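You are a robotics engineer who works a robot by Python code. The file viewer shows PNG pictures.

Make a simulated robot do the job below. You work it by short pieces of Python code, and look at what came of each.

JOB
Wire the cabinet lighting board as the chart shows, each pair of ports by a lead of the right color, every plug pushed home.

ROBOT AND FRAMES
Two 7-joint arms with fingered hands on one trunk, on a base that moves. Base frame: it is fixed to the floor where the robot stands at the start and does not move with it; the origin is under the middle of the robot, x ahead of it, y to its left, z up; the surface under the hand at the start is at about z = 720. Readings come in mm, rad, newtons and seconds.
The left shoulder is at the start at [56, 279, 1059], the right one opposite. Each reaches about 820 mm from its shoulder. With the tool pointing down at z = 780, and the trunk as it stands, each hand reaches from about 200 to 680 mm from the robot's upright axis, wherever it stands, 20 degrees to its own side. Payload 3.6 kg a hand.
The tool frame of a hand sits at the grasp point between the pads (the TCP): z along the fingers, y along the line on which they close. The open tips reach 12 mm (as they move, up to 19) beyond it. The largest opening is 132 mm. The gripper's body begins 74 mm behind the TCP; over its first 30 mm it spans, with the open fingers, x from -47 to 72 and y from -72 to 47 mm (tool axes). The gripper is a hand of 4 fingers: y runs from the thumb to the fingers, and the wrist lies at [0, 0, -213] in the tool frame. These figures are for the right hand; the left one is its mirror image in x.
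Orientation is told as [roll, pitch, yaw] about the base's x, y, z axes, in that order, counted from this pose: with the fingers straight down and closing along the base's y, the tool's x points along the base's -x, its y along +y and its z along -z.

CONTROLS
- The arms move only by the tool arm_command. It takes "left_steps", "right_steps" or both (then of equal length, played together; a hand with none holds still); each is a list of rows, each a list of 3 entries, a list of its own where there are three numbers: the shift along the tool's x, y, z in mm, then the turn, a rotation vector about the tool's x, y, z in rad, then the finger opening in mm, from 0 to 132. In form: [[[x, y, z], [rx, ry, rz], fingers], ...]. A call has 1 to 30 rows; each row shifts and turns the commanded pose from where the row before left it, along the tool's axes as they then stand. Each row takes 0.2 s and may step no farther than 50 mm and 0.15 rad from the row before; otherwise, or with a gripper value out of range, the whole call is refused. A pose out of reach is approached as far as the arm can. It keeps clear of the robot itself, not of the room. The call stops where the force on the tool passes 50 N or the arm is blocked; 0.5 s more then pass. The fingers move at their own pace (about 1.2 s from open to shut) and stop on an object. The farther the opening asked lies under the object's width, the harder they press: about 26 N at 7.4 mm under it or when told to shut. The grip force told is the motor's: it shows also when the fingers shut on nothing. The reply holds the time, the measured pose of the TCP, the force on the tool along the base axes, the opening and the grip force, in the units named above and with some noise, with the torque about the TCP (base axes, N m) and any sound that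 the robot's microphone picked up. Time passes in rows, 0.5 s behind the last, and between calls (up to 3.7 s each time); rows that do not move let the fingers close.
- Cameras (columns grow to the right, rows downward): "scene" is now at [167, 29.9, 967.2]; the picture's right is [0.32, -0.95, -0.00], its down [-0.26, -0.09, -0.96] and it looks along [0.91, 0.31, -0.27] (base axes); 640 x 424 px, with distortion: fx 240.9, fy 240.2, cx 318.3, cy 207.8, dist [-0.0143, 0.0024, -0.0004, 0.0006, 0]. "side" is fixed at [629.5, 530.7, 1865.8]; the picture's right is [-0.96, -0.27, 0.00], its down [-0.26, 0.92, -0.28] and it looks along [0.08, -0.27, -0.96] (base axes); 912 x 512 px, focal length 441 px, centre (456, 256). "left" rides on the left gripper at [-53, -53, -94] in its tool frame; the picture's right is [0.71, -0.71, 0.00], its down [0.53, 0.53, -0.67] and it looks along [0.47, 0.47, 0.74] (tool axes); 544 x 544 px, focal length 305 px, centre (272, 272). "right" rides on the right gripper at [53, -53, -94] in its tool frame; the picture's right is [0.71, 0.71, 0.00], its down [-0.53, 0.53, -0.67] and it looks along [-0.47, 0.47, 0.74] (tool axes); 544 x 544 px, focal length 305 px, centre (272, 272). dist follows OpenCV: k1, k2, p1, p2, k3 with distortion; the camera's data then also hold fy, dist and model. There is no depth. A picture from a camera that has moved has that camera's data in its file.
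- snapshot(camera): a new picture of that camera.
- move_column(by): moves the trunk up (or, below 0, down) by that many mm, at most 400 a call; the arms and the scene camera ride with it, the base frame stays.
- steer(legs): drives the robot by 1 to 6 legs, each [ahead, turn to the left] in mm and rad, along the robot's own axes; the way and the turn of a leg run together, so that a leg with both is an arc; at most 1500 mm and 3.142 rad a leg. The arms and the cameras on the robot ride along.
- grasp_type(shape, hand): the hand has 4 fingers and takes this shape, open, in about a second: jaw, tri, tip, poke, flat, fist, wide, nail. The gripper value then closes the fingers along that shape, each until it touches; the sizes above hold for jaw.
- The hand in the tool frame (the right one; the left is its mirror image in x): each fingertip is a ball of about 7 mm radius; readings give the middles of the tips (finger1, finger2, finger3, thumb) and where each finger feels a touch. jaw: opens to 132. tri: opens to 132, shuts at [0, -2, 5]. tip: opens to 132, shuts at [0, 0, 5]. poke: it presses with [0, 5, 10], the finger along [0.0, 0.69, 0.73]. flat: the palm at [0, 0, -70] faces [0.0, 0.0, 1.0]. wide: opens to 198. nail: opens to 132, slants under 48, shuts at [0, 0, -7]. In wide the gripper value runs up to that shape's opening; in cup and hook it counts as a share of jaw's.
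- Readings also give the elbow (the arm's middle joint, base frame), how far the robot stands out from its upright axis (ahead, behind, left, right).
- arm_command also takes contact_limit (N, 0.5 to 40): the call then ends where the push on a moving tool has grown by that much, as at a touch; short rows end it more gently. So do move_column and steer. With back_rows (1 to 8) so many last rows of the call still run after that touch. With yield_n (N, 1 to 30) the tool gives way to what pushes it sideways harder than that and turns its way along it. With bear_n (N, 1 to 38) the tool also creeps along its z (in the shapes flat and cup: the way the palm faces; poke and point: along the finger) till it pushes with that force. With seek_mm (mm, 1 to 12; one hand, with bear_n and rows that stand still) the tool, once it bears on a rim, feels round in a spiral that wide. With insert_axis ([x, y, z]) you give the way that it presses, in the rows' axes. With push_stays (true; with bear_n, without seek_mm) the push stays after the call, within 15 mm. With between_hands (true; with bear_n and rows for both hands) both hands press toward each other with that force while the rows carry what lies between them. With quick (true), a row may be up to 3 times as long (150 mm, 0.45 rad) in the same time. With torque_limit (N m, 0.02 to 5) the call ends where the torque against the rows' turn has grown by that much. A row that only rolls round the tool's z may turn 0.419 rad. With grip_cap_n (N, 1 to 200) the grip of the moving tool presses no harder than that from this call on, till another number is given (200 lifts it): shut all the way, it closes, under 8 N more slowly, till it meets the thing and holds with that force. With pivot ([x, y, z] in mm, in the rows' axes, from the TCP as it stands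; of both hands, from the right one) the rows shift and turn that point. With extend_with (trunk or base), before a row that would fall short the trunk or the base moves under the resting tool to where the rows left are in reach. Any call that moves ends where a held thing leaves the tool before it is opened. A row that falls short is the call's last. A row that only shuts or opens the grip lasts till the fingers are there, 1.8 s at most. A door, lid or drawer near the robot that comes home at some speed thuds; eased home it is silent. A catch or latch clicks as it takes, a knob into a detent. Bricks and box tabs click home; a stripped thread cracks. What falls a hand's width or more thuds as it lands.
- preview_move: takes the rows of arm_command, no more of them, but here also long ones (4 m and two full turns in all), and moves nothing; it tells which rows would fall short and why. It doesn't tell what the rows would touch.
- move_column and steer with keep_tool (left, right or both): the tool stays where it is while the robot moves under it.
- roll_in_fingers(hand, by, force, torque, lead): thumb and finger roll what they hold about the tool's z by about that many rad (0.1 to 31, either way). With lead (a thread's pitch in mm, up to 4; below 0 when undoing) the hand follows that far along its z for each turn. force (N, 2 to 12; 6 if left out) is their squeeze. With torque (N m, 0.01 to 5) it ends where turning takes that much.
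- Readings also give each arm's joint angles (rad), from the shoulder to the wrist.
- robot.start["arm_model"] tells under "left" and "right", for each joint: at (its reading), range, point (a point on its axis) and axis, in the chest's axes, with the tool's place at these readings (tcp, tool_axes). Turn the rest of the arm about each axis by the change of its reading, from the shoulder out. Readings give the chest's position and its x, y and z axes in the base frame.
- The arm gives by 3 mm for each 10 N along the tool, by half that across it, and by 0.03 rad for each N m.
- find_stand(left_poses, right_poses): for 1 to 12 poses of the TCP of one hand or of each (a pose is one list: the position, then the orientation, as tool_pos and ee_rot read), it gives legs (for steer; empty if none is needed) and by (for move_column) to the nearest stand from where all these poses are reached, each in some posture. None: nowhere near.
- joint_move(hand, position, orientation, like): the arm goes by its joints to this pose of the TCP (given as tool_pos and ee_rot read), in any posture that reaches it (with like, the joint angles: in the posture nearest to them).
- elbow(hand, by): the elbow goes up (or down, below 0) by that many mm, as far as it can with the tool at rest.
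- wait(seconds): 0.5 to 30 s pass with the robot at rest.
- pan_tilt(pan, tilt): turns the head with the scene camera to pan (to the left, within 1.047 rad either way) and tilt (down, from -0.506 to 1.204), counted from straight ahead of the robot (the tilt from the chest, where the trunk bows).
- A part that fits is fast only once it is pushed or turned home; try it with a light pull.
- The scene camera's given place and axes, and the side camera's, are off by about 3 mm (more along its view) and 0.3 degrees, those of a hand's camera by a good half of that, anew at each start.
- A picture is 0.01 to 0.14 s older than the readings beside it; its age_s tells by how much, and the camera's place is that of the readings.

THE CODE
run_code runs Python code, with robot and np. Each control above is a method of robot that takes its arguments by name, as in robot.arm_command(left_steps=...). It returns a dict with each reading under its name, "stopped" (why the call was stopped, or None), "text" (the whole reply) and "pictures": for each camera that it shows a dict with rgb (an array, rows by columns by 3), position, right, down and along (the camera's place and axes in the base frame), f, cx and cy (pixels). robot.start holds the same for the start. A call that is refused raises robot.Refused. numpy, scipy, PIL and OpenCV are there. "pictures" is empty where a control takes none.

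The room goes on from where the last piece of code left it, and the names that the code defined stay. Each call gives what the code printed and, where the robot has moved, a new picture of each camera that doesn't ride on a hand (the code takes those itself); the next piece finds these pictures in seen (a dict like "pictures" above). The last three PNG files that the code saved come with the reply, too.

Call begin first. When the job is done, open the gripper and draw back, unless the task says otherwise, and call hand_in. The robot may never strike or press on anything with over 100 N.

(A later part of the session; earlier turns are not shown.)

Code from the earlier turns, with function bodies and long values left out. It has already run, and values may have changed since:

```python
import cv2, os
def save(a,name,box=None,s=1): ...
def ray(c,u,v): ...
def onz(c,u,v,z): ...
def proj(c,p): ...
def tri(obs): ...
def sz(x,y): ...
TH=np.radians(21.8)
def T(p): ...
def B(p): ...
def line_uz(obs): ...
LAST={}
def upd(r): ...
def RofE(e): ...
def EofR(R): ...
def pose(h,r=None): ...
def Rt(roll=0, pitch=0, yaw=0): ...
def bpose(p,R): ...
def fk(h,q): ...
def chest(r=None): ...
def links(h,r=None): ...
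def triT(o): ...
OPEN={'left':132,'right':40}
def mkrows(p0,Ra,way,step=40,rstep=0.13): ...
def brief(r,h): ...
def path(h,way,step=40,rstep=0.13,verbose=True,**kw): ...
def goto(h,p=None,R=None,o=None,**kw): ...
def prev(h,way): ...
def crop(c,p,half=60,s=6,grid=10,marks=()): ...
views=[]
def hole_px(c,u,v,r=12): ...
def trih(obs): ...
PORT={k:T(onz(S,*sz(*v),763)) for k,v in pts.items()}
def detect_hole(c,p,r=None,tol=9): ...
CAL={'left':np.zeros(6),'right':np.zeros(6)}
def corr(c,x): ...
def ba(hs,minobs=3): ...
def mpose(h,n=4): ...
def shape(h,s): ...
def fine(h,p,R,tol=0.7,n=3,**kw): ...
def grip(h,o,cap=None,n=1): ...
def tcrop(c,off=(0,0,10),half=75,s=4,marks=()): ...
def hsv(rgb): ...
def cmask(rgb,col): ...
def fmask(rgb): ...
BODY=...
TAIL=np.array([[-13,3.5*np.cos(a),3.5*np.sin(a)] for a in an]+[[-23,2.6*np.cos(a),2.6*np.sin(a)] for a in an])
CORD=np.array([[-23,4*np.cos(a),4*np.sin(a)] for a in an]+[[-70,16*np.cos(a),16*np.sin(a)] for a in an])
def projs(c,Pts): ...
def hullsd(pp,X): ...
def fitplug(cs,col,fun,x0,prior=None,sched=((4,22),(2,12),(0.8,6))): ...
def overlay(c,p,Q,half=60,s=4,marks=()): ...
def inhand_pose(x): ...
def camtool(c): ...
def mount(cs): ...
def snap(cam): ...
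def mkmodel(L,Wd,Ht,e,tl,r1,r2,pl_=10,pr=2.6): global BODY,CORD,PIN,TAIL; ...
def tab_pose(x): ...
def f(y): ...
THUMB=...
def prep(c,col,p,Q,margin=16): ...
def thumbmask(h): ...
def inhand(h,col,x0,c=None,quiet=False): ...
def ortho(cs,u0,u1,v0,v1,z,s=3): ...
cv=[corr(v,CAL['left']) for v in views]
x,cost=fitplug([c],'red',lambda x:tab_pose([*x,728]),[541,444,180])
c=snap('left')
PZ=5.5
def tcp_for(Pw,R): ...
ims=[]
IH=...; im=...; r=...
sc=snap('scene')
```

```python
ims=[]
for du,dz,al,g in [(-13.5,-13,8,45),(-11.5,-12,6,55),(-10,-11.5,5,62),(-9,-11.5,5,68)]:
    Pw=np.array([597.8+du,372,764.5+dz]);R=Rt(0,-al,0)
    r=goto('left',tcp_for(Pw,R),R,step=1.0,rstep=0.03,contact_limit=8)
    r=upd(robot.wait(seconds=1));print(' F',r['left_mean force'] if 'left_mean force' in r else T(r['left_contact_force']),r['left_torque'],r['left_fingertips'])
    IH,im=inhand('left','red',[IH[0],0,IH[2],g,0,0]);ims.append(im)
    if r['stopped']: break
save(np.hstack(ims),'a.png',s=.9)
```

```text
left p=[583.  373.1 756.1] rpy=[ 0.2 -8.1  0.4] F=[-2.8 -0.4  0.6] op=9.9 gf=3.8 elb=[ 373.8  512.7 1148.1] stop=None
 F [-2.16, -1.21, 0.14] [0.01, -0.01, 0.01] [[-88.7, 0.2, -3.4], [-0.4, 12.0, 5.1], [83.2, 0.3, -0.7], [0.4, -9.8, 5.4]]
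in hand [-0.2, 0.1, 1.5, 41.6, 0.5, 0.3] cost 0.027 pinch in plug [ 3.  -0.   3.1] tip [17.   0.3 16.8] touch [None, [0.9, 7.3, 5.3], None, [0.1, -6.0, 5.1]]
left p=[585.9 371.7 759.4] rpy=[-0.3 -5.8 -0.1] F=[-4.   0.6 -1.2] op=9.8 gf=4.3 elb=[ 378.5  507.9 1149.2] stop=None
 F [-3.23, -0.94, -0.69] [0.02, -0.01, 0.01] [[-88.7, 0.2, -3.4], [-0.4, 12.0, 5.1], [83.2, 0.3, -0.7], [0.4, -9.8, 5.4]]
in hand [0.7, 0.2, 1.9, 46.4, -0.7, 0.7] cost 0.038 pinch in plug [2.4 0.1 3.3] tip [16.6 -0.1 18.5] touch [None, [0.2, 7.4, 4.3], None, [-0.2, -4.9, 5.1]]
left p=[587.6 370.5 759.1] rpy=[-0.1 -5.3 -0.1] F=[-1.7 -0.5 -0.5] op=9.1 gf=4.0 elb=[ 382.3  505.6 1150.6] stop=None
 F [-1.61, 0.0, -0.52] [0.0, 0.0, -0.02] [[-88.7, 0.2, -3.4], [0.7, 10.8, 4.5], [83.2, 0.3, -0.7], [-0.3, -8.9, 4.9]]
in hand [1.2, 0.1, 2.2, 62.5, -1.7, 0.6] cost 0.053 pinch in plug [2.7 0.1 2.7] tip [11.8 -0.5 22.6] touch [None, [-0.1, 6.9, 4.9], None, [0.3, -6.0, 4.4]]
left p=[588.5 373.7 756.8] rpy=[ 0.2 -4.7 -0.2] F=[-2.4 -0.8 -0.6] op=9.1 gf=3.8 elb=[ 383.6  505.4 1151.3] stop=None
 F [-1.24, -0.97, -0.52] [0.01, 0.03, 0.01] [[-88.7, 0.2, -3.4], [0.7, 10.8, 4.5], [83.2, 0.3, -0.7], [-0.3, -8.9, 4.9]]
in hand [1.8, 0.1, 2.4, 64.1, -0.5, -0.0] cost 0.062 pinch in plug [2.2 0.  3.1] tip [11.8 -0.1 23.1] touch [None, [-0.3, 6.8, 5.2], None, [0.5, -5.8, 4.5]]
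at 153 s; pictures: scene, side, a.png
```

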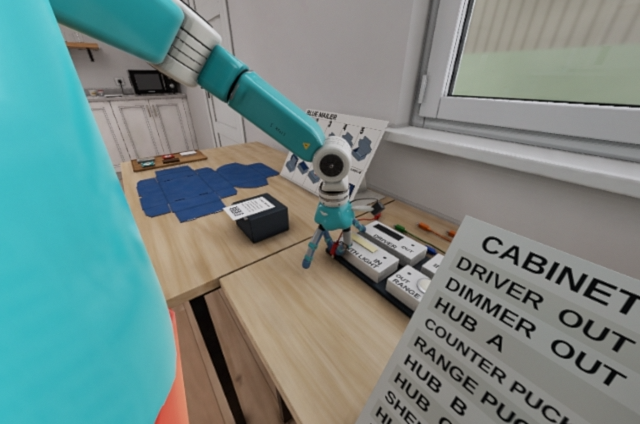

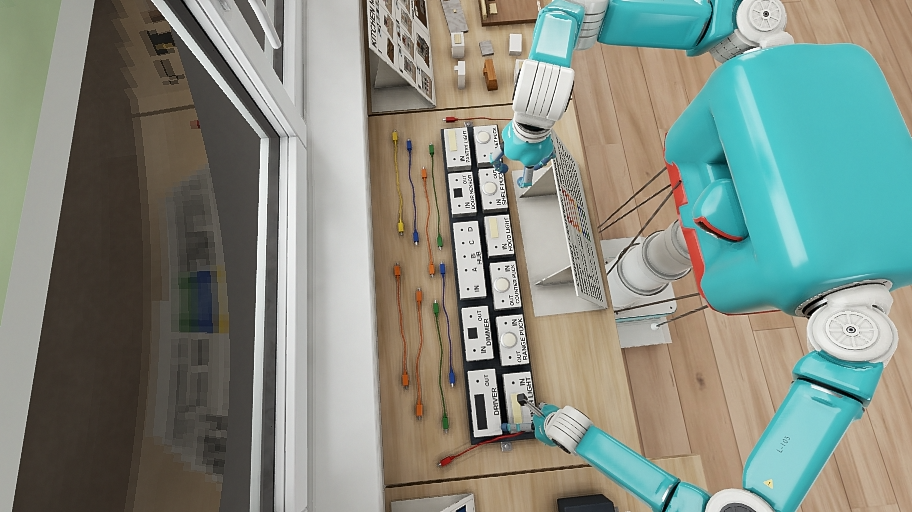

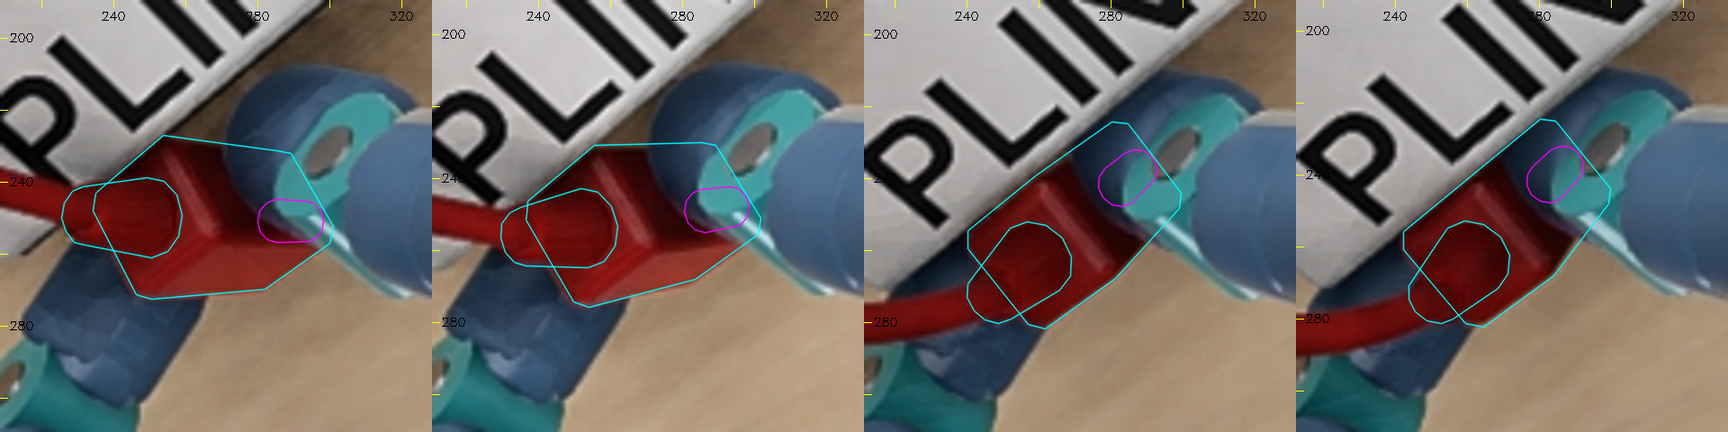

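```python
ims=[]
for du,dz,al,g in [(-7.5,-10.5,4,72),(-6.5,-9.5,3,78)]:
    Pw=np.array([597.8+du,372,764.5+dz]);R=Rt(0,-al,0)
    r=goto('left',tcp_for(Pw,R),R,step=0.7,rstep=0.03,contact_limit=6)
    r=upd(robot.wait(seconds=1));print(' F',r['left_mean force'] if 'left_mean force' in r else T(r['left_contact_force']),r['left_torque'],r['left_fingertips'])
    IH,im=inhand('left','red',[IH[0],0,IH[2],g,0,0]);ims.append(im)
    if r['stopped']: break
path('left',[([584,372,762],Rt(0,-3,0)),([580,372,805],Rt())],step=8)
c=snap('left');IH,im=inhand('left','red',IH,c);ims.append(im)
ims.append(cv2.resize(c['rgb'],(480,480)))
save(np.hstack(ims),'a.png',s=.9)
sc=snap('scene');save(crop(sc,[580,372,810],50,6),'c.png')
```

```text
left p=[589.  371.6 760.8] rpy=[ 0.1 -4.1 -0.1] F=[-1.1 -0.3 -0.3] op=9.1 gf=3.9 elb=[ 384.   504.6 1151.1] stop=None
 F [-0.84, -0.1, 0.14] [-0.01, -0.04, 0.04] [[-88.7, 0.2, -3.4], [0.7, 10.8, 4.5], [83.2, 0.3, -0.7], [-0.3, -8.9, 4.9]]
in hand [1.8, 0.1, 1.9, 64.3, -0.4, -0.7] cost 0.059 pinch in plug [ 2.7 -0.   3.3] tip [11.8 -0.  22.7] touch [None, [0.4, 6.8, 5.6], None, [0.6, -6.4, 5.0]]
left p=[591.3 372.1 759.7] rpy=[-0.3 -2.8  0.1] F=[-3.9  1.5  1.8] op=9.1 gf=4.4 elb=[ 384.   497.  1149.5] stop=None
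 F [-3.07, -0.55, 1.02] [0.01, -0.03, 0.0] [[-88.7, 0.2, -3.4], [0.7, 10.8, 4.5], [83.2, 0.3, -0.7], [-0.3, -8.9, 4.9]]
in hand [3.4, 0.1, 1.7, 64.8, 1.1, -1.0] cost 0.102 pinch in plug [ 2.3 -0.1  4.9] tip [13.2  0.6 22.5] touch [None, [0.0, 6.5, 5.1], None, [-0.7, -7.0, 5.3]]
left p=[578.9 370.8 804.5] rpy=[ 0.1 -0.4 -0. ] F=[-0.6 -0.1 -0.8] op=8.4 gf=3.7 elb=[ 379.3  512.9 1173.6] stop=None
in hand [1.7, 0.1, 2.5, 64.8, 0.5, -1.3] cost 0.046 pinch in plug [ 2.3 -0.1  2.9] tip [11.5  0.3 23.3] touch [None, [0.2, 6.7, 4.9], None, [0.1, -6.7, 4.0]]
at 160 s; pictures: scene, side, a.png, c.png
```

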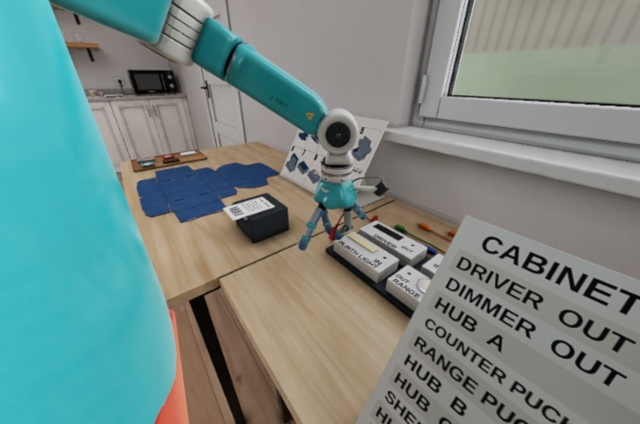

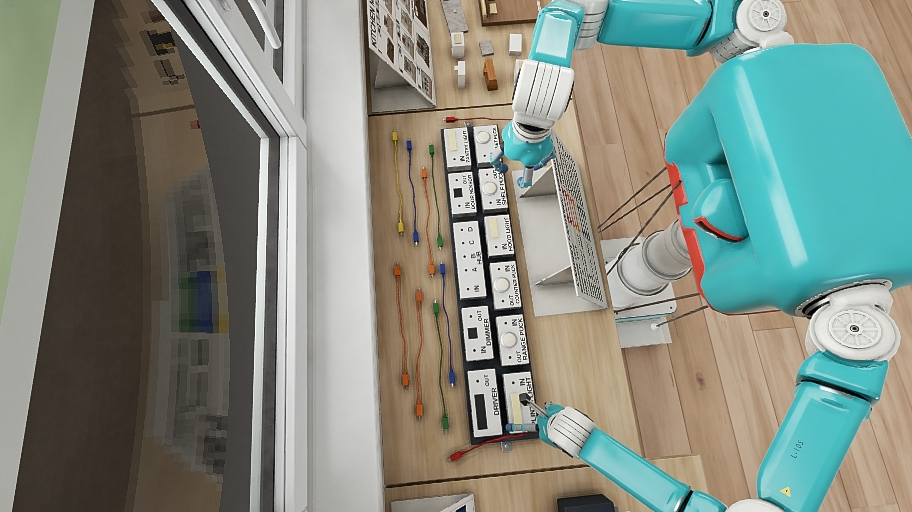

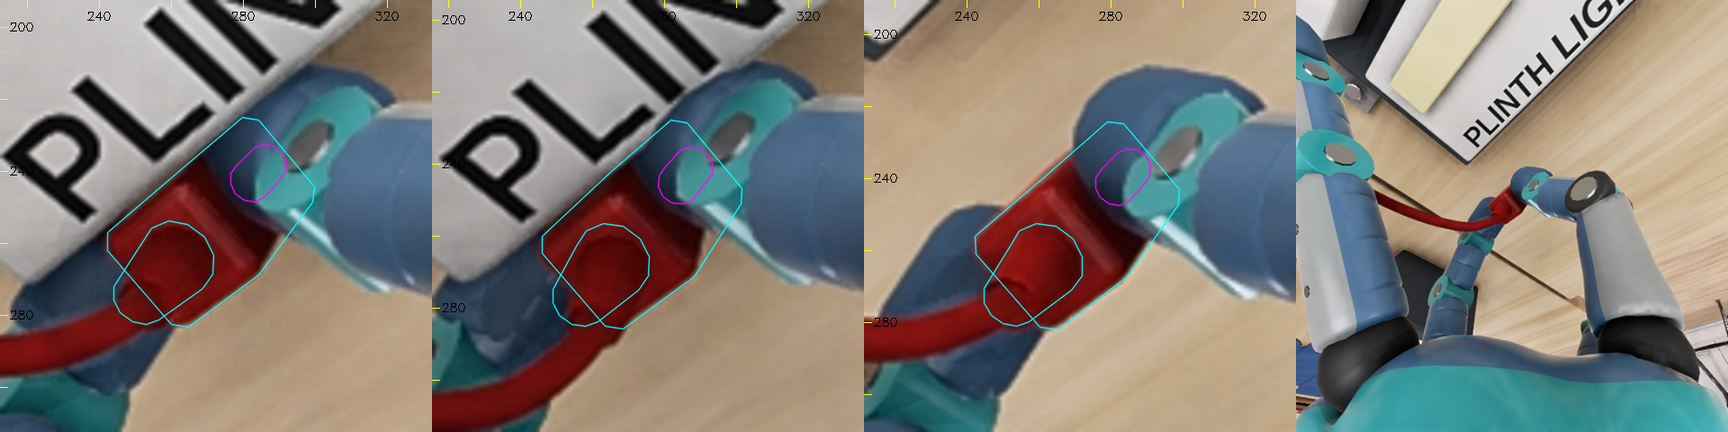

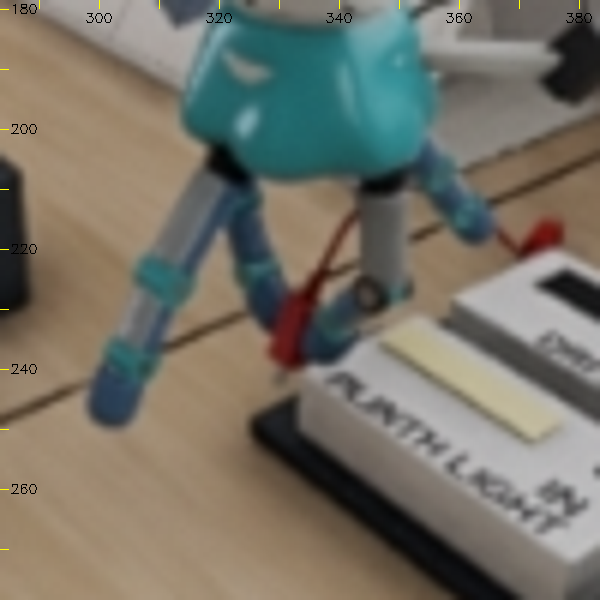

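```python
CAL['left']=CAL['left']+np.array([0,-0.668*2,0.744*2,0,0,0]);ZT=763.5
for k in PORT: PORT[k][2]=ZT
def inhand(h,col,x0,c=None,quiet=False,y0=0.4):
    c=c or snap(h);ct=camtool(c);ct['occ']=thumbmask(h)
    t=LAST.get(h+'_touch');x0=list(x0)
    x0[1]=y0
    x,cost=fitplug([ct],col,inhand_pose,x0,prior=[15,0.3,15,60,2,1.5])
    p,Q=inhand_pose(x)
    pc=np.array([0,x[1],5.3]);rel=Q.T@(pc-p)
    if not quiet: print('in hand',np.round(x,1).tolist(),'cost %.3f'%cost,'pinch in plug',rel,'tip',p+23*Q[:,0],'touch',t and (t[1],t[3]))
    return x,overlay(ct,p,Q)
def tip_of(x):
    p,Q=inhand_pose(x);return p+23*Q[:,0]
def mF(h,s=1.0):
    r=upd(robot.wait(seconds=s));return T(r.get(h+'_mean force',r[h+'_contact_force']))
IH,im=inhand('left','red',[1,0,5,70,0,0]);ims=[im]
tp=tip_of(IH);R=Rt()
tgt=np.array([673,330,ZT-5])-R@tp;print(tgt)
path('left',[([tgt[0],330,812],R)],step=20)
fine('left',tgt+[0,0,12],R)
r=goto('left',tgt,R,step=2,contact_limit=3)
for uu in (678,673,669,666.5):
    r=goto('left',[uu,330,tgt[2]],R,step=1,contact_limit=6);print(mF('left'))
    IH,im=inhand('left','red',IH);ims.append(im)
save(np.hstack(ims),'a.png',s=.75)
```

```text
in hand [2.1, 0.5, 5.1, 64.4, -0.7, -0.5] cost 0.042 pinch in plug [-0.7 -0.   1.9] tip [12.   0.2 25.8] touch ([0.2, 6.7, 4.9], [0.1, -6.7, 4.0])
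[685.  329.8 784.3]
left p=[687.5 330.  811.6] rpy=[0.  0.2 0. ] F=[-0.5  0.2  1. ] op=8.4 gf=3.9 elb=[ 445.2  437.3 1148.6] stop=None
left p=[685.7 329.8 783.7] rpy=[0.  0.1 0. ] F=[0.2 0.5 0.2] op=8.4 gf=3.9 elb=[ 449.2  428.1 1134.9] stop=None
left p=[677.7 330.2 787.3] rpy=[0.  0.1 0. ] F=[ 0.9 -0.8  0.3] op=8.4 gf=3.3 elb=[ 444.7  433.  1137.6] stop=None
[ 0.1  0.  -0.3]
in hand [2.4, 0.5, 5.5, 65.2, -1.6, -1.4] cost 0.038 pinch in plug [-1.1 -0.1  2.1] tip [12.  -0.2 26.3] touch ([0.2, 6.8, 4.6], [0.5, -5.7, 4.7])
left p=[673.  329.4 783.9] rpy=[0.  0.1 0. ] F=[-0.1 -0.3 -0.5] op=8.4 gf=4.4 elb=[ 439.3  438.1 1140.8] stop=None
[ 0.4 -0.1 -0.2]
in hand [2.1, 0.5, 6.3, 73.4, -2.2, -2.1] cost 0.041 pinch in plug [-1.6 -0.1  1.7] tip [ 8.7 -0.4 28.3] touch ([-0.1, 6.5, 4.4], [0.1, -6.1, 5.2])
left p=[669.9 330.3 784.1] rpy=[ 0.1 -0.7  0.1] F=[ 1.4 -0.1  1.1] op=8.4 gf=3.9 elb=[ 441.1  440.6 1136. ] stop=None
[0.8 0.1 0.4]
in hand [2.7, 0.5, 8.6, 81.6, -1.0, -2.2] cost 0.030 pinch in plug [-3.7 -0.1  2.2] tip [ 6.1  0.1 31.4] touch ([0.2, 6.5, 4.6], [0.3, -7.1, 4.4])
left p=[665.4 329.7 784. ] rpy=[0.1 0.1 0.1] F=[ 1.1 -0.1 -0.4] op=9.6 gf=4.0 elb=[ 438.   445.1 1140.7] stop=None
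[ 0.3 -0.1 -0.2]
in hand [1.3, 0.5, 6.5, 90.4, 1.2, -2.2] cost 0.035 pinch in plug [-1.2 -0.   1.3] tip [ 1.1  1.  29.5] touch ([0.0, 6.7, 5.1], [-0.2, -5.6, 4.8])
at 178 s; pictures: scene, side, a.png
```

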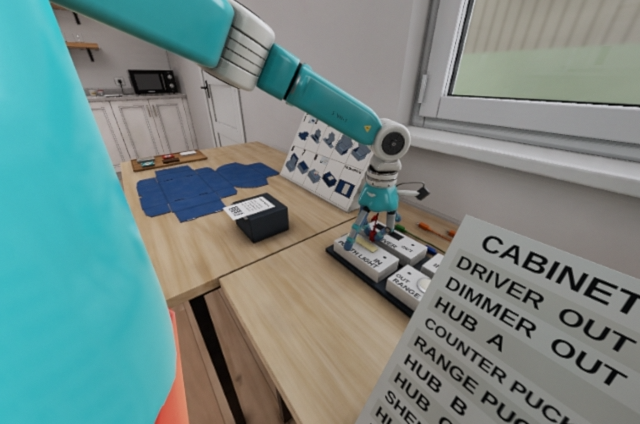

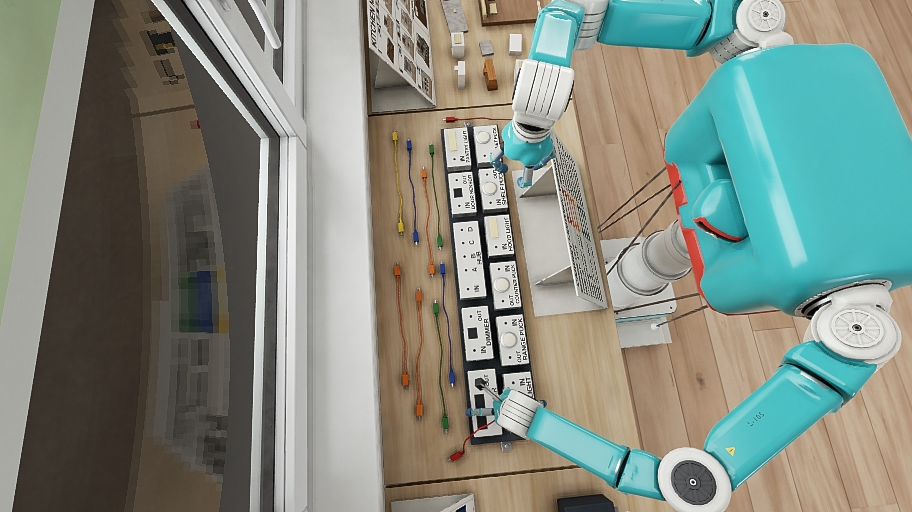

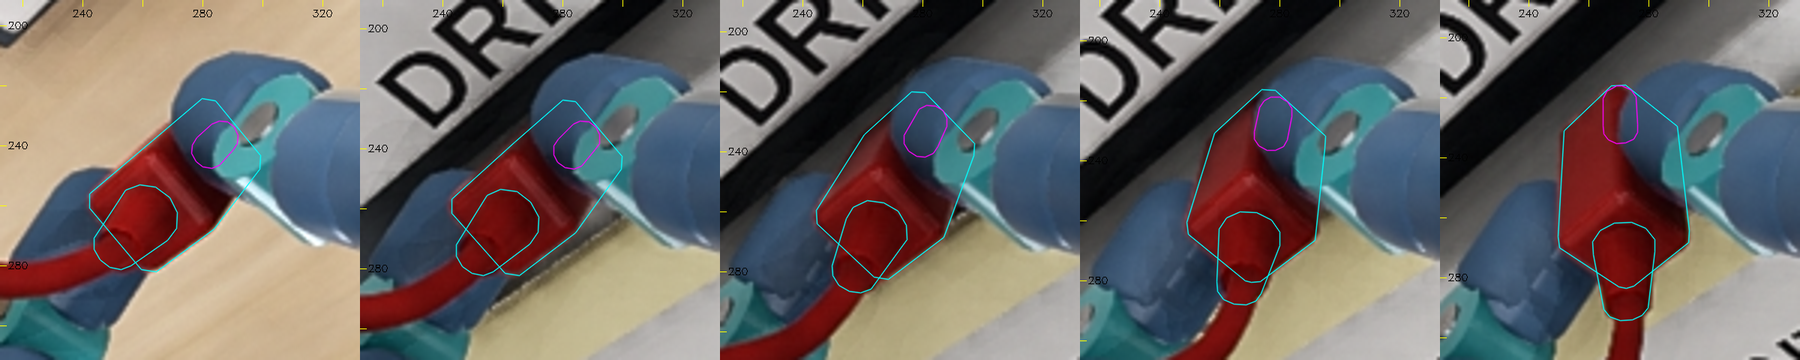

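```python
path('left',[([668,330,785],Rt()),([668,330,812],Rt())],step=8)
grip('left',0,cap=18,n=2)
IH,im=inhand('left','red',IH);ims=[im]
tp=tip_of(IH);R=Rt();H=PORT['driver out']
goto('left',H+[0,0,22]-R@tp,R,step=20)
fine('left',H+[0,0,22]-R@tp,R)
c=snap('left');IH,im=inhand('left','red',IH,c);tp=tip_of(IH)
d=detect_hole(c,H);print(d, d and onz(c,*d,ZT),H)
save(np.hstack([ims[0],im,cv2.resize(c['rgb'],(480,480))]),'a.png')
```

```text
left p=[668.6 331.3 810.8] rpy=[0.1 0.1 0.1] F=[ 0.   0.3 -0.2] op=9.7 gf=4.2 elb=[ 436.8  450.6 1158.4] stop=None
in hand [1.4, 0.5, 5.0, 81.1, 0.8, -2.2] cost 0.083 pinch in plug [ 0.1 -0.1  1.4] tip [ 4.9  0.9 27.7] touch ([0.0, 6.5, 3.9], [0.1, -6.1, 4.1])
left p=[730.6 261.7 814.8] rpy=[-0.3 -0.1 -0.4] F=[-0.1 -0.6 -0.8] op=9.0 gf=17.9 elb=[ 479.6  362.2 1139.1] stop=None
in hand [1.4, 0.5, 4.9, 81.3, 0.4, -2.2] cost 0.085 pinch in plug [ 0.2 -0.1  1.4] tip [ 4.8  0.6 27.6] touch ([0.6, 7.4, 4.4], [0.1, -5.8, 4.4])
(np.float64(275.07246376811594), np.float64(201.94202898550725)) [726.8 263.5 763.5] [726.  263.2 763.5]
at 187 s; pictures: scene, side, a.png
```

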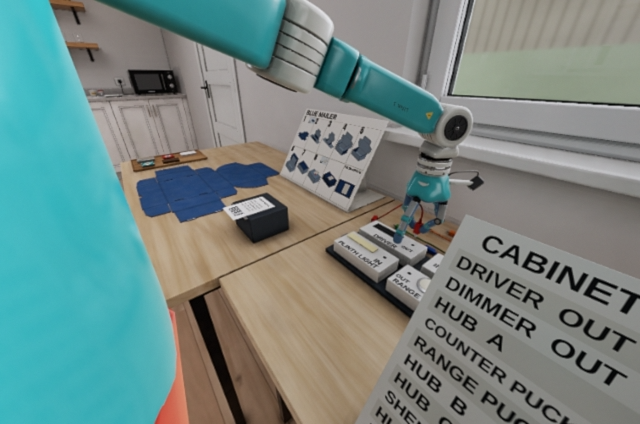

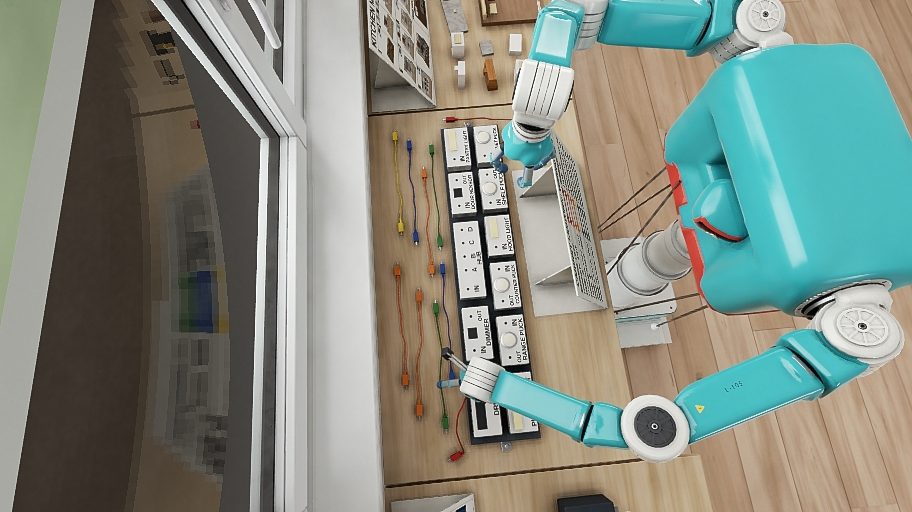

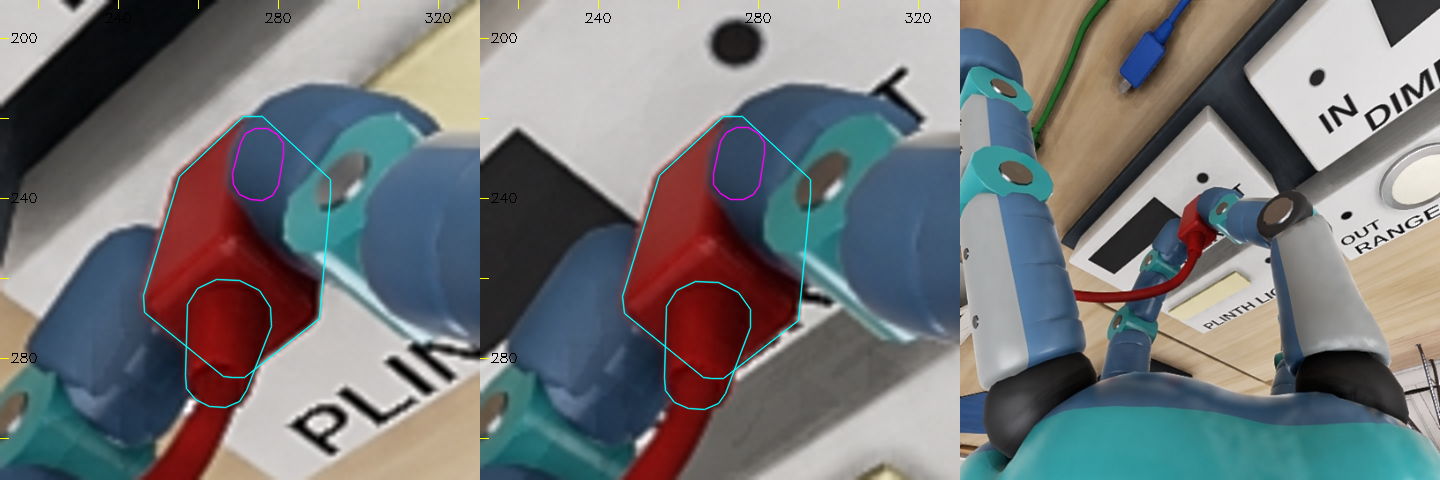

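```python
h_,s_,v_=hsv(c['rgb'])
print(h_[245,252:264],s_[245,252:264].round(2).tolist(),v_[245,252:264])
def cmask(rgb,col):
    h,s,v=hsv(rgb)
    if col=='red': return ((h<6)|(h>168))&(s>0.45)&(v>30)
    if col=='orange': return (h>=4)&(h<17)&(s>0.66)&(v>45)
    if col=='yellow': return (h>=20)&(h<34)&(s>0.56)&(v>50)
    if col=='green': return (h>=45)&(h<78)&(s>0.38)&(v>20)
    if col=='blue': return (h>=107)&(h<125)&(s>0.64)&(v>30)
IH,im=inhand('left','red',IH,c);tp=tip_of(IH)
R=Rt(0,-(89-IH[3])*0.85,0);H=np.array([726.3,263.3,ZT])
fine('left',H+[0,0,6]-R@tp,R,tol=0.5)
r=goto('left',H+[0,0,-7]-R@tp,R,step=1,contact_limit=4)
p,Q=mpose('left');print('tip',p+Q@tp-H,mF('left'))
x,im2=inhand('left','red',IH)
save(np.hstack([im,im2]),'a.png')
```

```text
[2. 2. 2. 2. 2. 2. 2. 1. 1. 1. 2. 2.] [0.55, 0.68, 0.67, 0.68, 0.68, 0.68, 0.69, 0.68, 0.69, 0.7, 0.7, 0.71] [126. 128. 138. 140. 141. 142. 142. 142. 142. 140. 141. 141.]
in hand [1.2, 0.5, 4.5, 82.0, 0.1, -2.0] cost 0.070 pinch in plug [ 0.6 -0.   1.3] tip [ 4.4  0.5 27.3] touch ([0.6, 7.4, 4.4], [0.1, -5.8, 4.4])
left p=[729.6 263.3 787.7] rpy=[-0.1 -6.   0. ] F=[ 0.5 -2.2  3. ] op=9.0 gf=18.0 elb=[ 469.2  378.3 1128.1] stop=stopped in row 15 (left hand): the force on the tool changed by as much as was asked; the commanded pose now lies on the row's line, as far along as the tool got
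tip [ 1.8  0.5 -3.3] [-0.9 -1.5  1.9]
in hand [1.5, 0.5, 4.7, 76.1, -1.1, -2.2] cost 0.068 pinch in plug [ 0.2 -0.1  1.6] tip [ 7.  0. 27.] touch ([0.1, 7.4, 3.7], [-0.2, -6.0, 5.2])
at 198 s; pictures: scene, side, a.png
```

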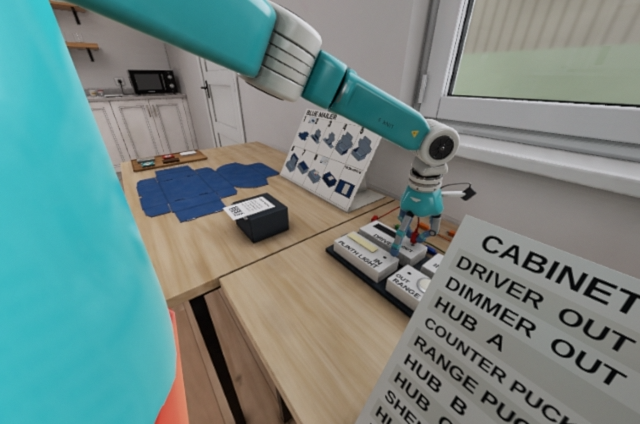

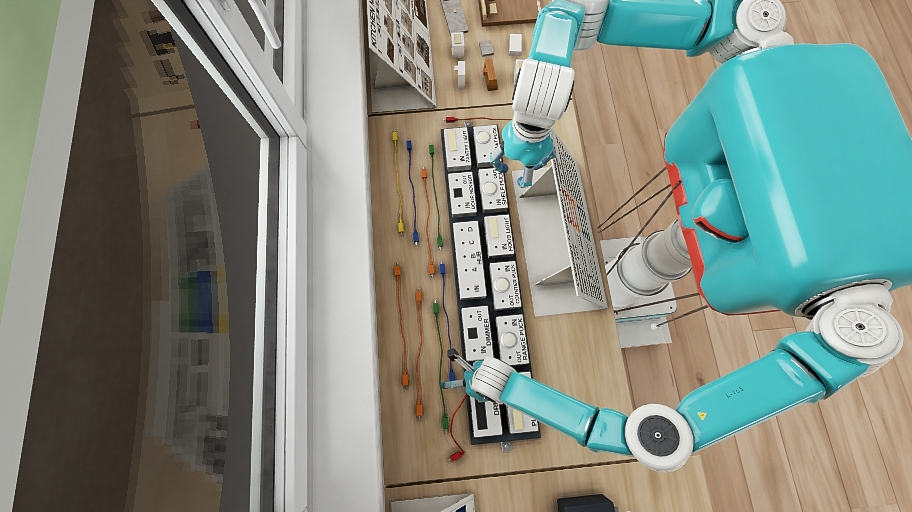

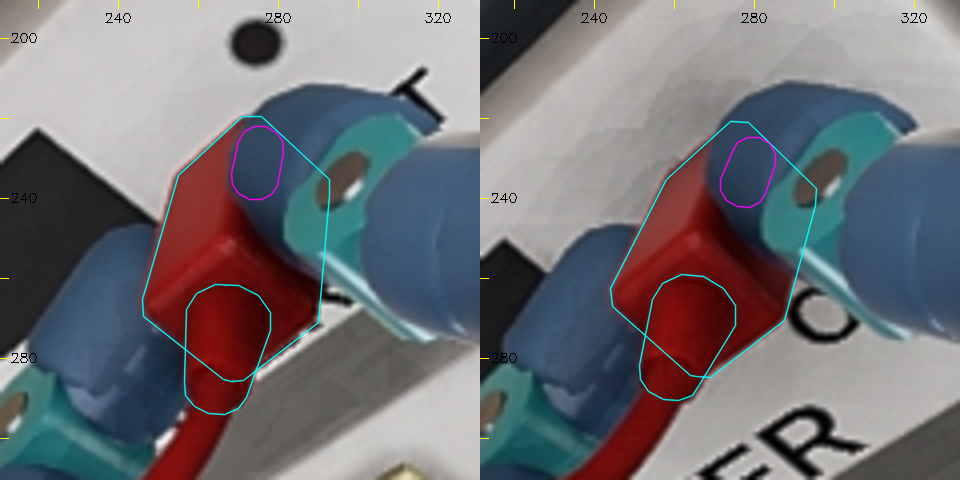

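```python
def nudge(h,d,n=1,still=2,**kw):
    p,R=pose(h);d=R.T@np.array(d,float)/n
    r=upd(robot.arm_command(**{h+'_steps':[[list(map(float,d)),[0,0,0],OPEN[h]]]*n+[[[0,0,0],[0,0,0],OPEN[h]]]*still},**kw));return r
def FF(r,h): return T(r.get(h+'_mean force',r[h+'_contact_force']))
r=nudge('left',[-2.3,-0.7,0],2,3);print(pose('left')[0],FF(r,'left'))
for i in range(9):
    r=nudge('left',[0,0,-1.5],1,3);p,Q=pose('left');F=FF(r,'left')
    print(i,p+Q@tp-H,F,r['left_torque'],r.get('sound'),[k for k in r if 'sound' in k or 'hear' in k],r['stopped'])
    if F[2]>14: break
x,im2=inhand('left','red',IH);print(r['text'][-300:])
save(im2,'a.png')
```

```text
[727.2 262.7 787.4] [ 0.3 -0.6  1.6]
0 [-1.  -0.2 -3.9] [ 0.2 -0.3  3.3] [-0.02, 0.02, 0.0] None [] None
1 [-0.7  0.7 -4.1] [0.7 0.4 4.1] [0.02, 0.0, 0.02] None [] None
2 [ 0.2  1.2 -4.4] [ 0.2 -0.5  6.2] [-0.02, -0.01, -0.01] None [] None
3 [ 0.3  0.9 -4.8] [0.4 0.2 6.8] [0.05, 0.0, 0.03] None [] None
4 [ 0.   0.1 -7.3] [-0.   0.3  9. ] [-0.03, 0.03, 0.0] None [] None
5 [-1.2  0.4 -6.7] [ 0.1 -0.1 10.7] [0.0, 0.0, 0.01] None [] None
6 [ -1.1  -0.3 -10.1] [-0.1  0.   8.3] [-0.01, 0.0, 0.03] None ['heard'] None
7 [ -0.9  -0.3 -10.4] [-1.4 -0.2 11.4] [-0.02, 0.03, -0.01] None [] None
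8 [ -1.6  -0.3 -11.6] [-1.7  0.8 12.9] [-0.01, 0.04, 0.01] None [] None
in hand [1.1, 0.5, 2.9, 80.5, -0.1, -1.9] cost 0.082 pinch in plug [ 2.2 -0.   1.5] tip [ 4.9  0.5 25.5] touch ([-0.5, 6.7, 3.9], [0.2, -5.6, 4.1])
2, -4.014]
trunk travel left (down, up): [-473.0, 203.0]
robot x, y, heading: [142.9, 38.9, 0.381]
stands out: [660.0, 261.0, 466.0, 389.0]
chest position: [147.9, 40.8, 1196.6]
chest axes: [[0.9296, 0.3684, -0.015], [-0.3684, 0.9297, 0.0004], [0.0141, 0.0052, 0.9999]]
head pan, tilt: [0.901, 0.497]
at 207 s; pictures: scene, side, a.png
```

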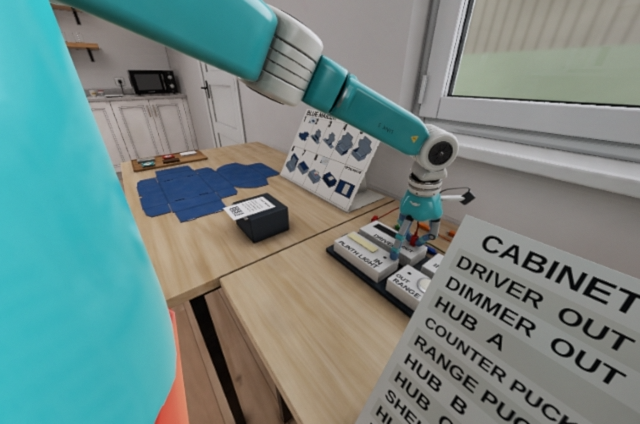

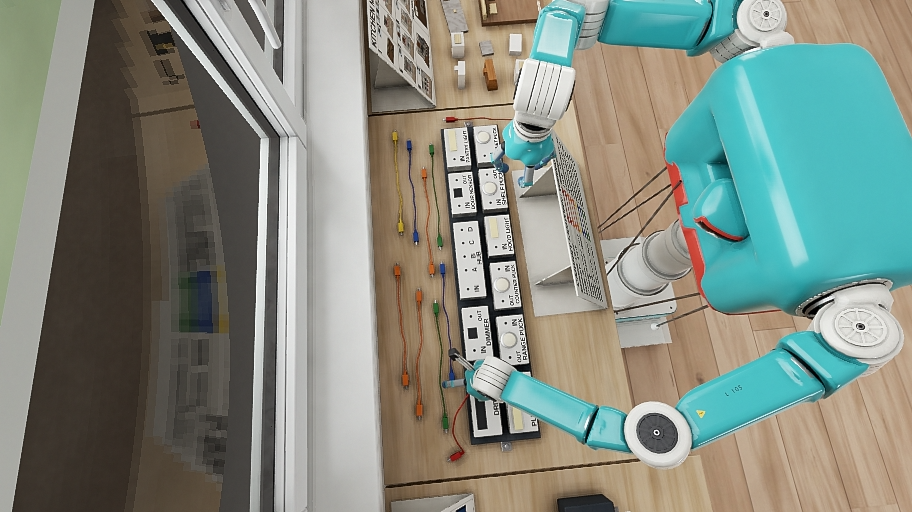

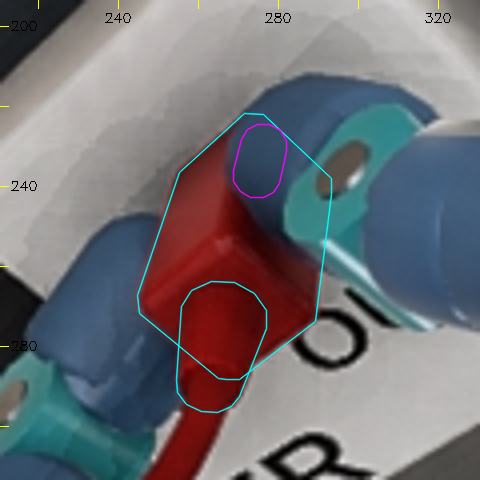

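```python
print(LAST.get('heard'));LAST.pop('heard',None)
def upd(r):
    for k,v in r.items():
        if k!='pictures': LAST[k]=v
    if 'heard' in r: print('  HEARD',r['heard']);HEARD.append((r.get('clock'),r['heard']))
    for h in('left','right'):
        if h+'_tool_pos' in r and h+'_touch' not in r: LAST.pop(h+'_touch',None)
    return r
HEARD=[]
for i in range(8):
    r=nudge('left',[0,0,1.5],1,3);p,Q=pose('left');F=FF(r,'left');print(p+Q@tp-H,F)
    if F[2]<-1.5: break
r=grip('left',26,n=2)
p,Q=pose('left')
path('left',[(p+[0,0,30],Q),(p+[0,0,110],Rt())],step=10)
c=snap('left')
goto('left',[750,380,890],Rt(0,0,0));c2_=snap('left')
save(np.hstack([c['rgb'],c2_['rgb']]),'a.png')
sc=snap('scene');save(crop(sc,[740,330,790],60,6),'c.png')
```

```text
snap
[ -2.   -0.3 -11.3] [ 0.  -0.1 10.1]
[ -1.9  -0.3 -11.2] [-0.8 -0.2  7.5]
[ -1.9  -0.2 -11.1] [-0.4 -0.4  6.6]
[ -1.2   0.3 -10.4] [ 1.  -1.5  2.6]
[ -1.2   0.3 -10.1] [ 0.9 -1.9  0.4]
[ -0.9   0.2 -10.9] [-1.1 -1.4 -2.2]
left p=[726.8 263.3 893.3] rpy=[-0.1  0.1 -0.4] F=[0.3 0.1 0. ] op=26.6 gf=0.0 elb=[ 476.7  392.7 1185.7] stop=None
left p=[750.2 380.  889.4] rpy=[ 0.   0.3 -0.1] F=[-0.7 -0.1  0.8] op=26.6 gf=0.1 elb=[ 467.2  407.2 1176.2] stop=None
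at 218 s; pictures: scene, side, a.png, c.png
```

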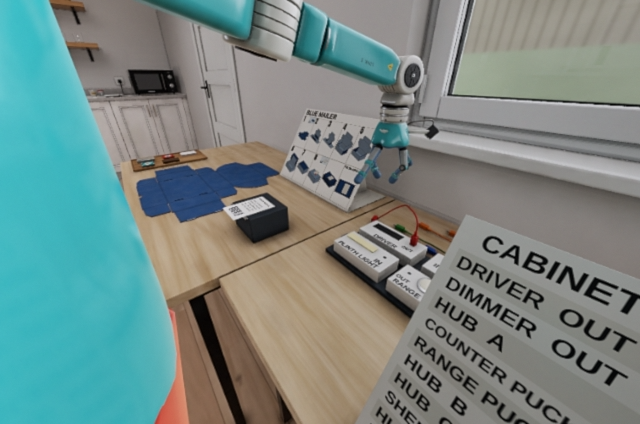

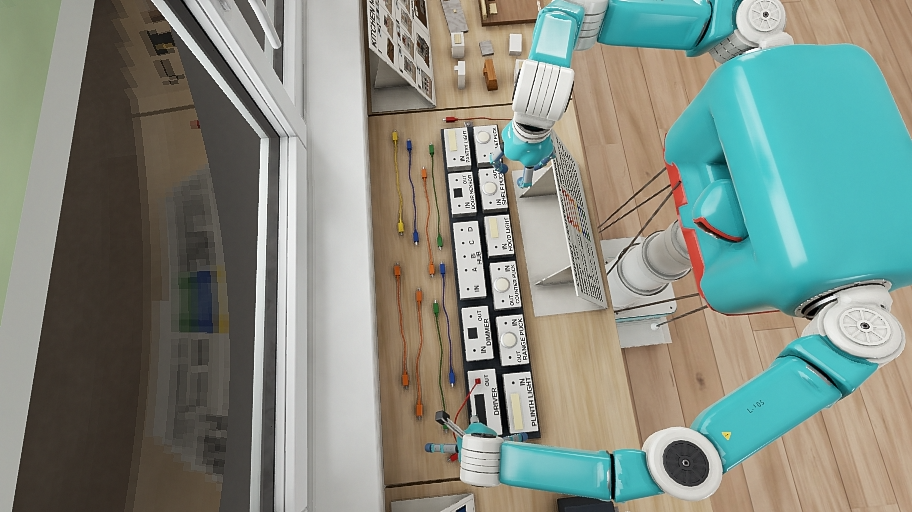

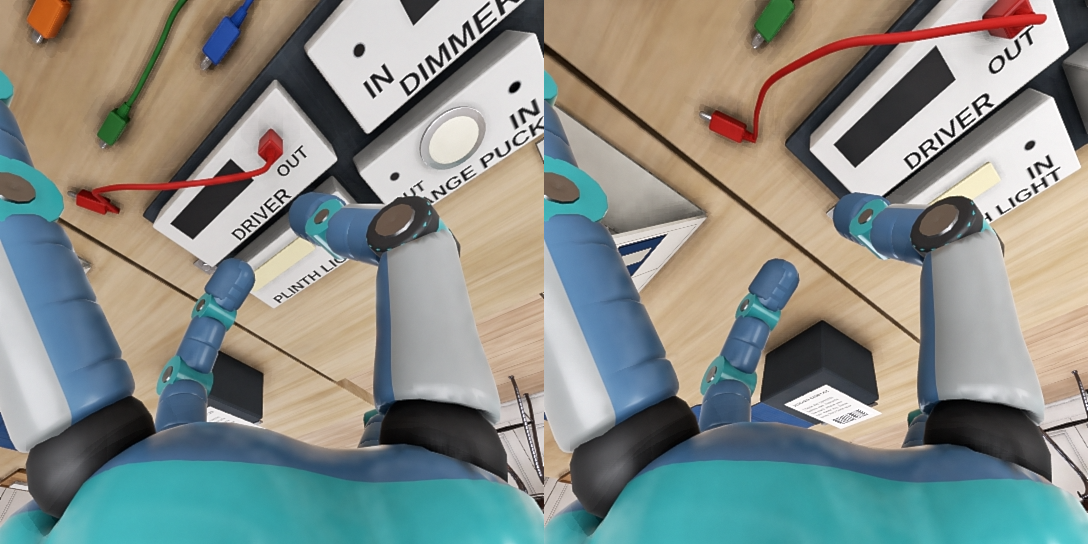

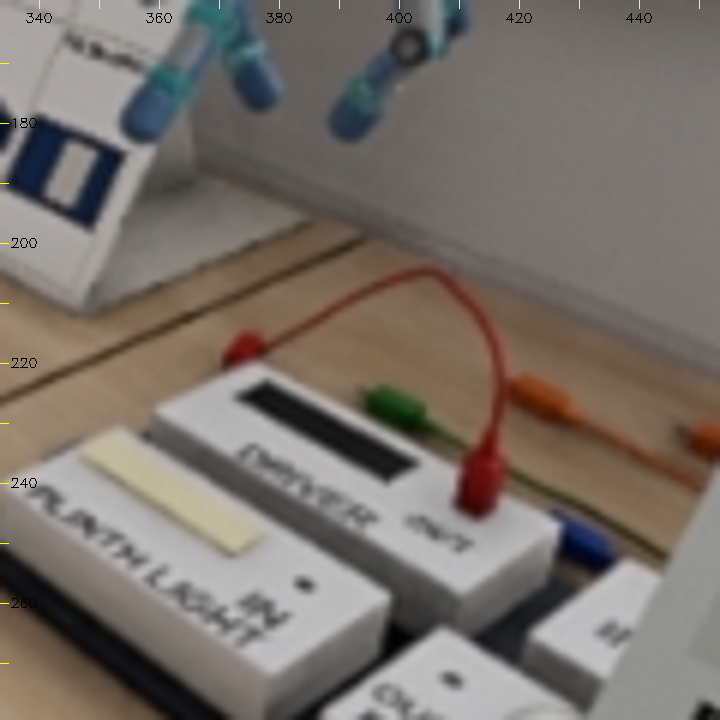

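```python
def basepose():
    x,y,a=LAST['robot x, y, heading'];p=T([x,y,0]);return np.array([p[0],p[1],np.degrees(a-TH)])
r=path('left',[([700,380,1000],Rt()),([480,480,1090],Rt())])
r=upd(robot.move_column(by=50));print(r['stopped'],chest()[0])
r=upd(robot.steer(legs=[[-45,0]]));print(r['stopped'],basepose())
r=upd(robot.steer(legs=[[0,-0.8]]));print(r['stopped'],basepose(),r['stands out'])
print(brief(r,'left'));print(brief(r,'right'),r['left_joint angles'])
upd(robot.pan_tilt(pan=0.0,tilt=0.9));
```

```text
left p=[ 478.6  477.4 1089.6] rpy=[ 0.2 -0.3  0.2] F=[-0.2  0.8  0.1] op=26.6 gf=0.0 elb=[ 195.1  558.3 1312.8] stop=None
None [ 152.5  -18.  1243.9]
None [104.7 -20.4  -0.1]
None [126.    6.6 -45.7] [536.0, 257.0, 646.0, 388.0]
left p=[ 712.1  116.5 1138.8] rpy=[  0.2  -0.1 -45.5] F=[-0.1  0.   0.6] op=26.6 gf=0.0 elb=[ 574.9  372.7 1364.8] stop=None
right p=[ 399.6 -392.  1199.6] rpy=[ -0.1   0.1 -45.9] F=[-0.8  0.2  0.4] op=39.8 gf=0.1 elb=[ 146.6 -463.4 1293.6] stop=None [0.867, 1.953, -0.796, 2.005, -1.22, 1.497, -1.19]
at 228 s; pictures: scene, side
```

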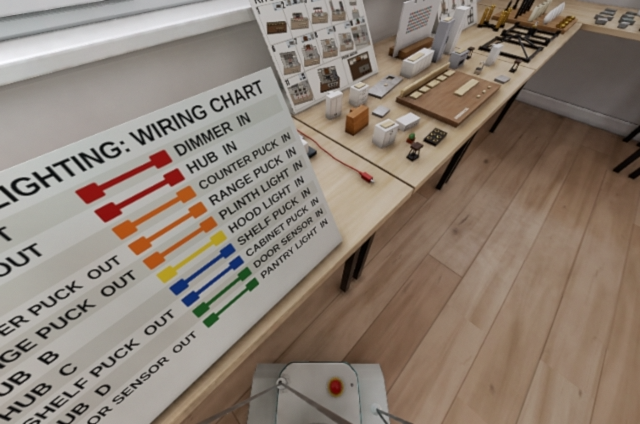

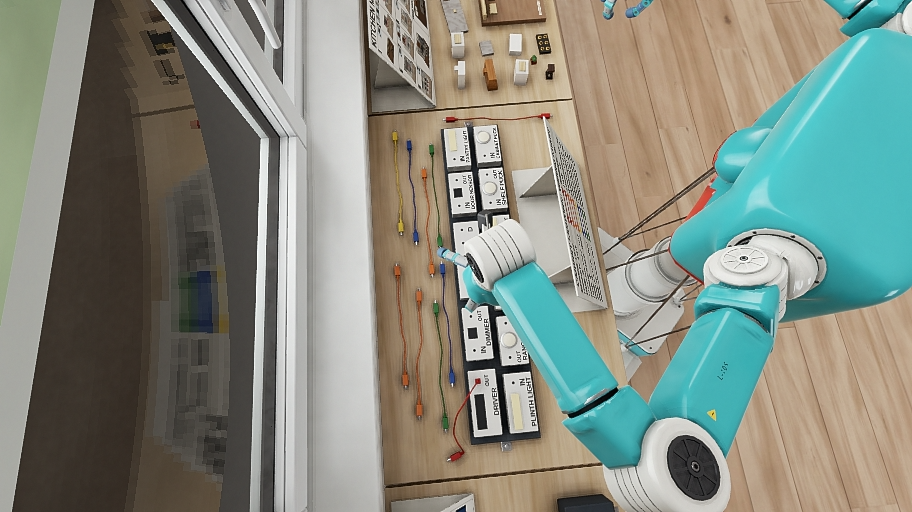

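```python
r=upd(robot.steer(legs=[[0,np.radians(-90-basepose()[2])]]));print(r['stopped'],basepose(),r['stands out'])
r=upd(robot.steer(legs=[[-(150-basepose()[1]),0]]));print(r['stopped'],basepose(),r['stands out'])
print(brief(r,'left'),r['left_joint angles']);print(links('left')[2])
upd(robot.pan_tilt(pan=1.0,tilt=0.7));
print(prev('left',[([720,200,1000],Rt(0,0,-90)),([790,425,900],Rt(0,0,-90)),([790,425,733],Rt(0,0,-90))]))
```

```text
None [161.1   9.2 -90.8] [536.0, 260.0, 646.0, 389.0]
None [168.9 151.5 -91.1] [537.0, 260.0, 647.0, 389.0]
left p=[ 651.2 -189.  1136.7] rpy=[  0.2  -0.2 -90.6] F=[ 0.3 -0.2  0.5] op=26.6 gf=0.0 elb=[ 734.6   90.3 1364.6] stop=None [0.867, 1.951, -0.794, 2.007, -1.222, 1.497, -1.187]
[[ 377.8  121.2 1245.5]
 [ 443.5  104.7 1252.2]
 [ 531.3  108.5 1284.4]
 [ 736.5   88.5 1362. ]
 [ 726.2   -7.5 1365.4]
 [ 651.2 -187.9 1351.1]
 [ 651.5 -188.1 1296.1]]
left hand would fall short: row 1, 2, 3 (row 1: joint 2 at its end (1 is at the shoulder); short by 220.0 mm and 0.0 rad; another posture of the arm reaches the last pose; with extend_with the robot looks for a place from which the rows are in reach)
left fingertips at the last pose, as now bent (base frame): [[611.0, 599.0, 744.0], [593.0, 696.0, 729.0], [540.0, 778.0, 743.0], [558.0, 682.0, 729.0]]
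at 234 s; pictures: scene, side
```

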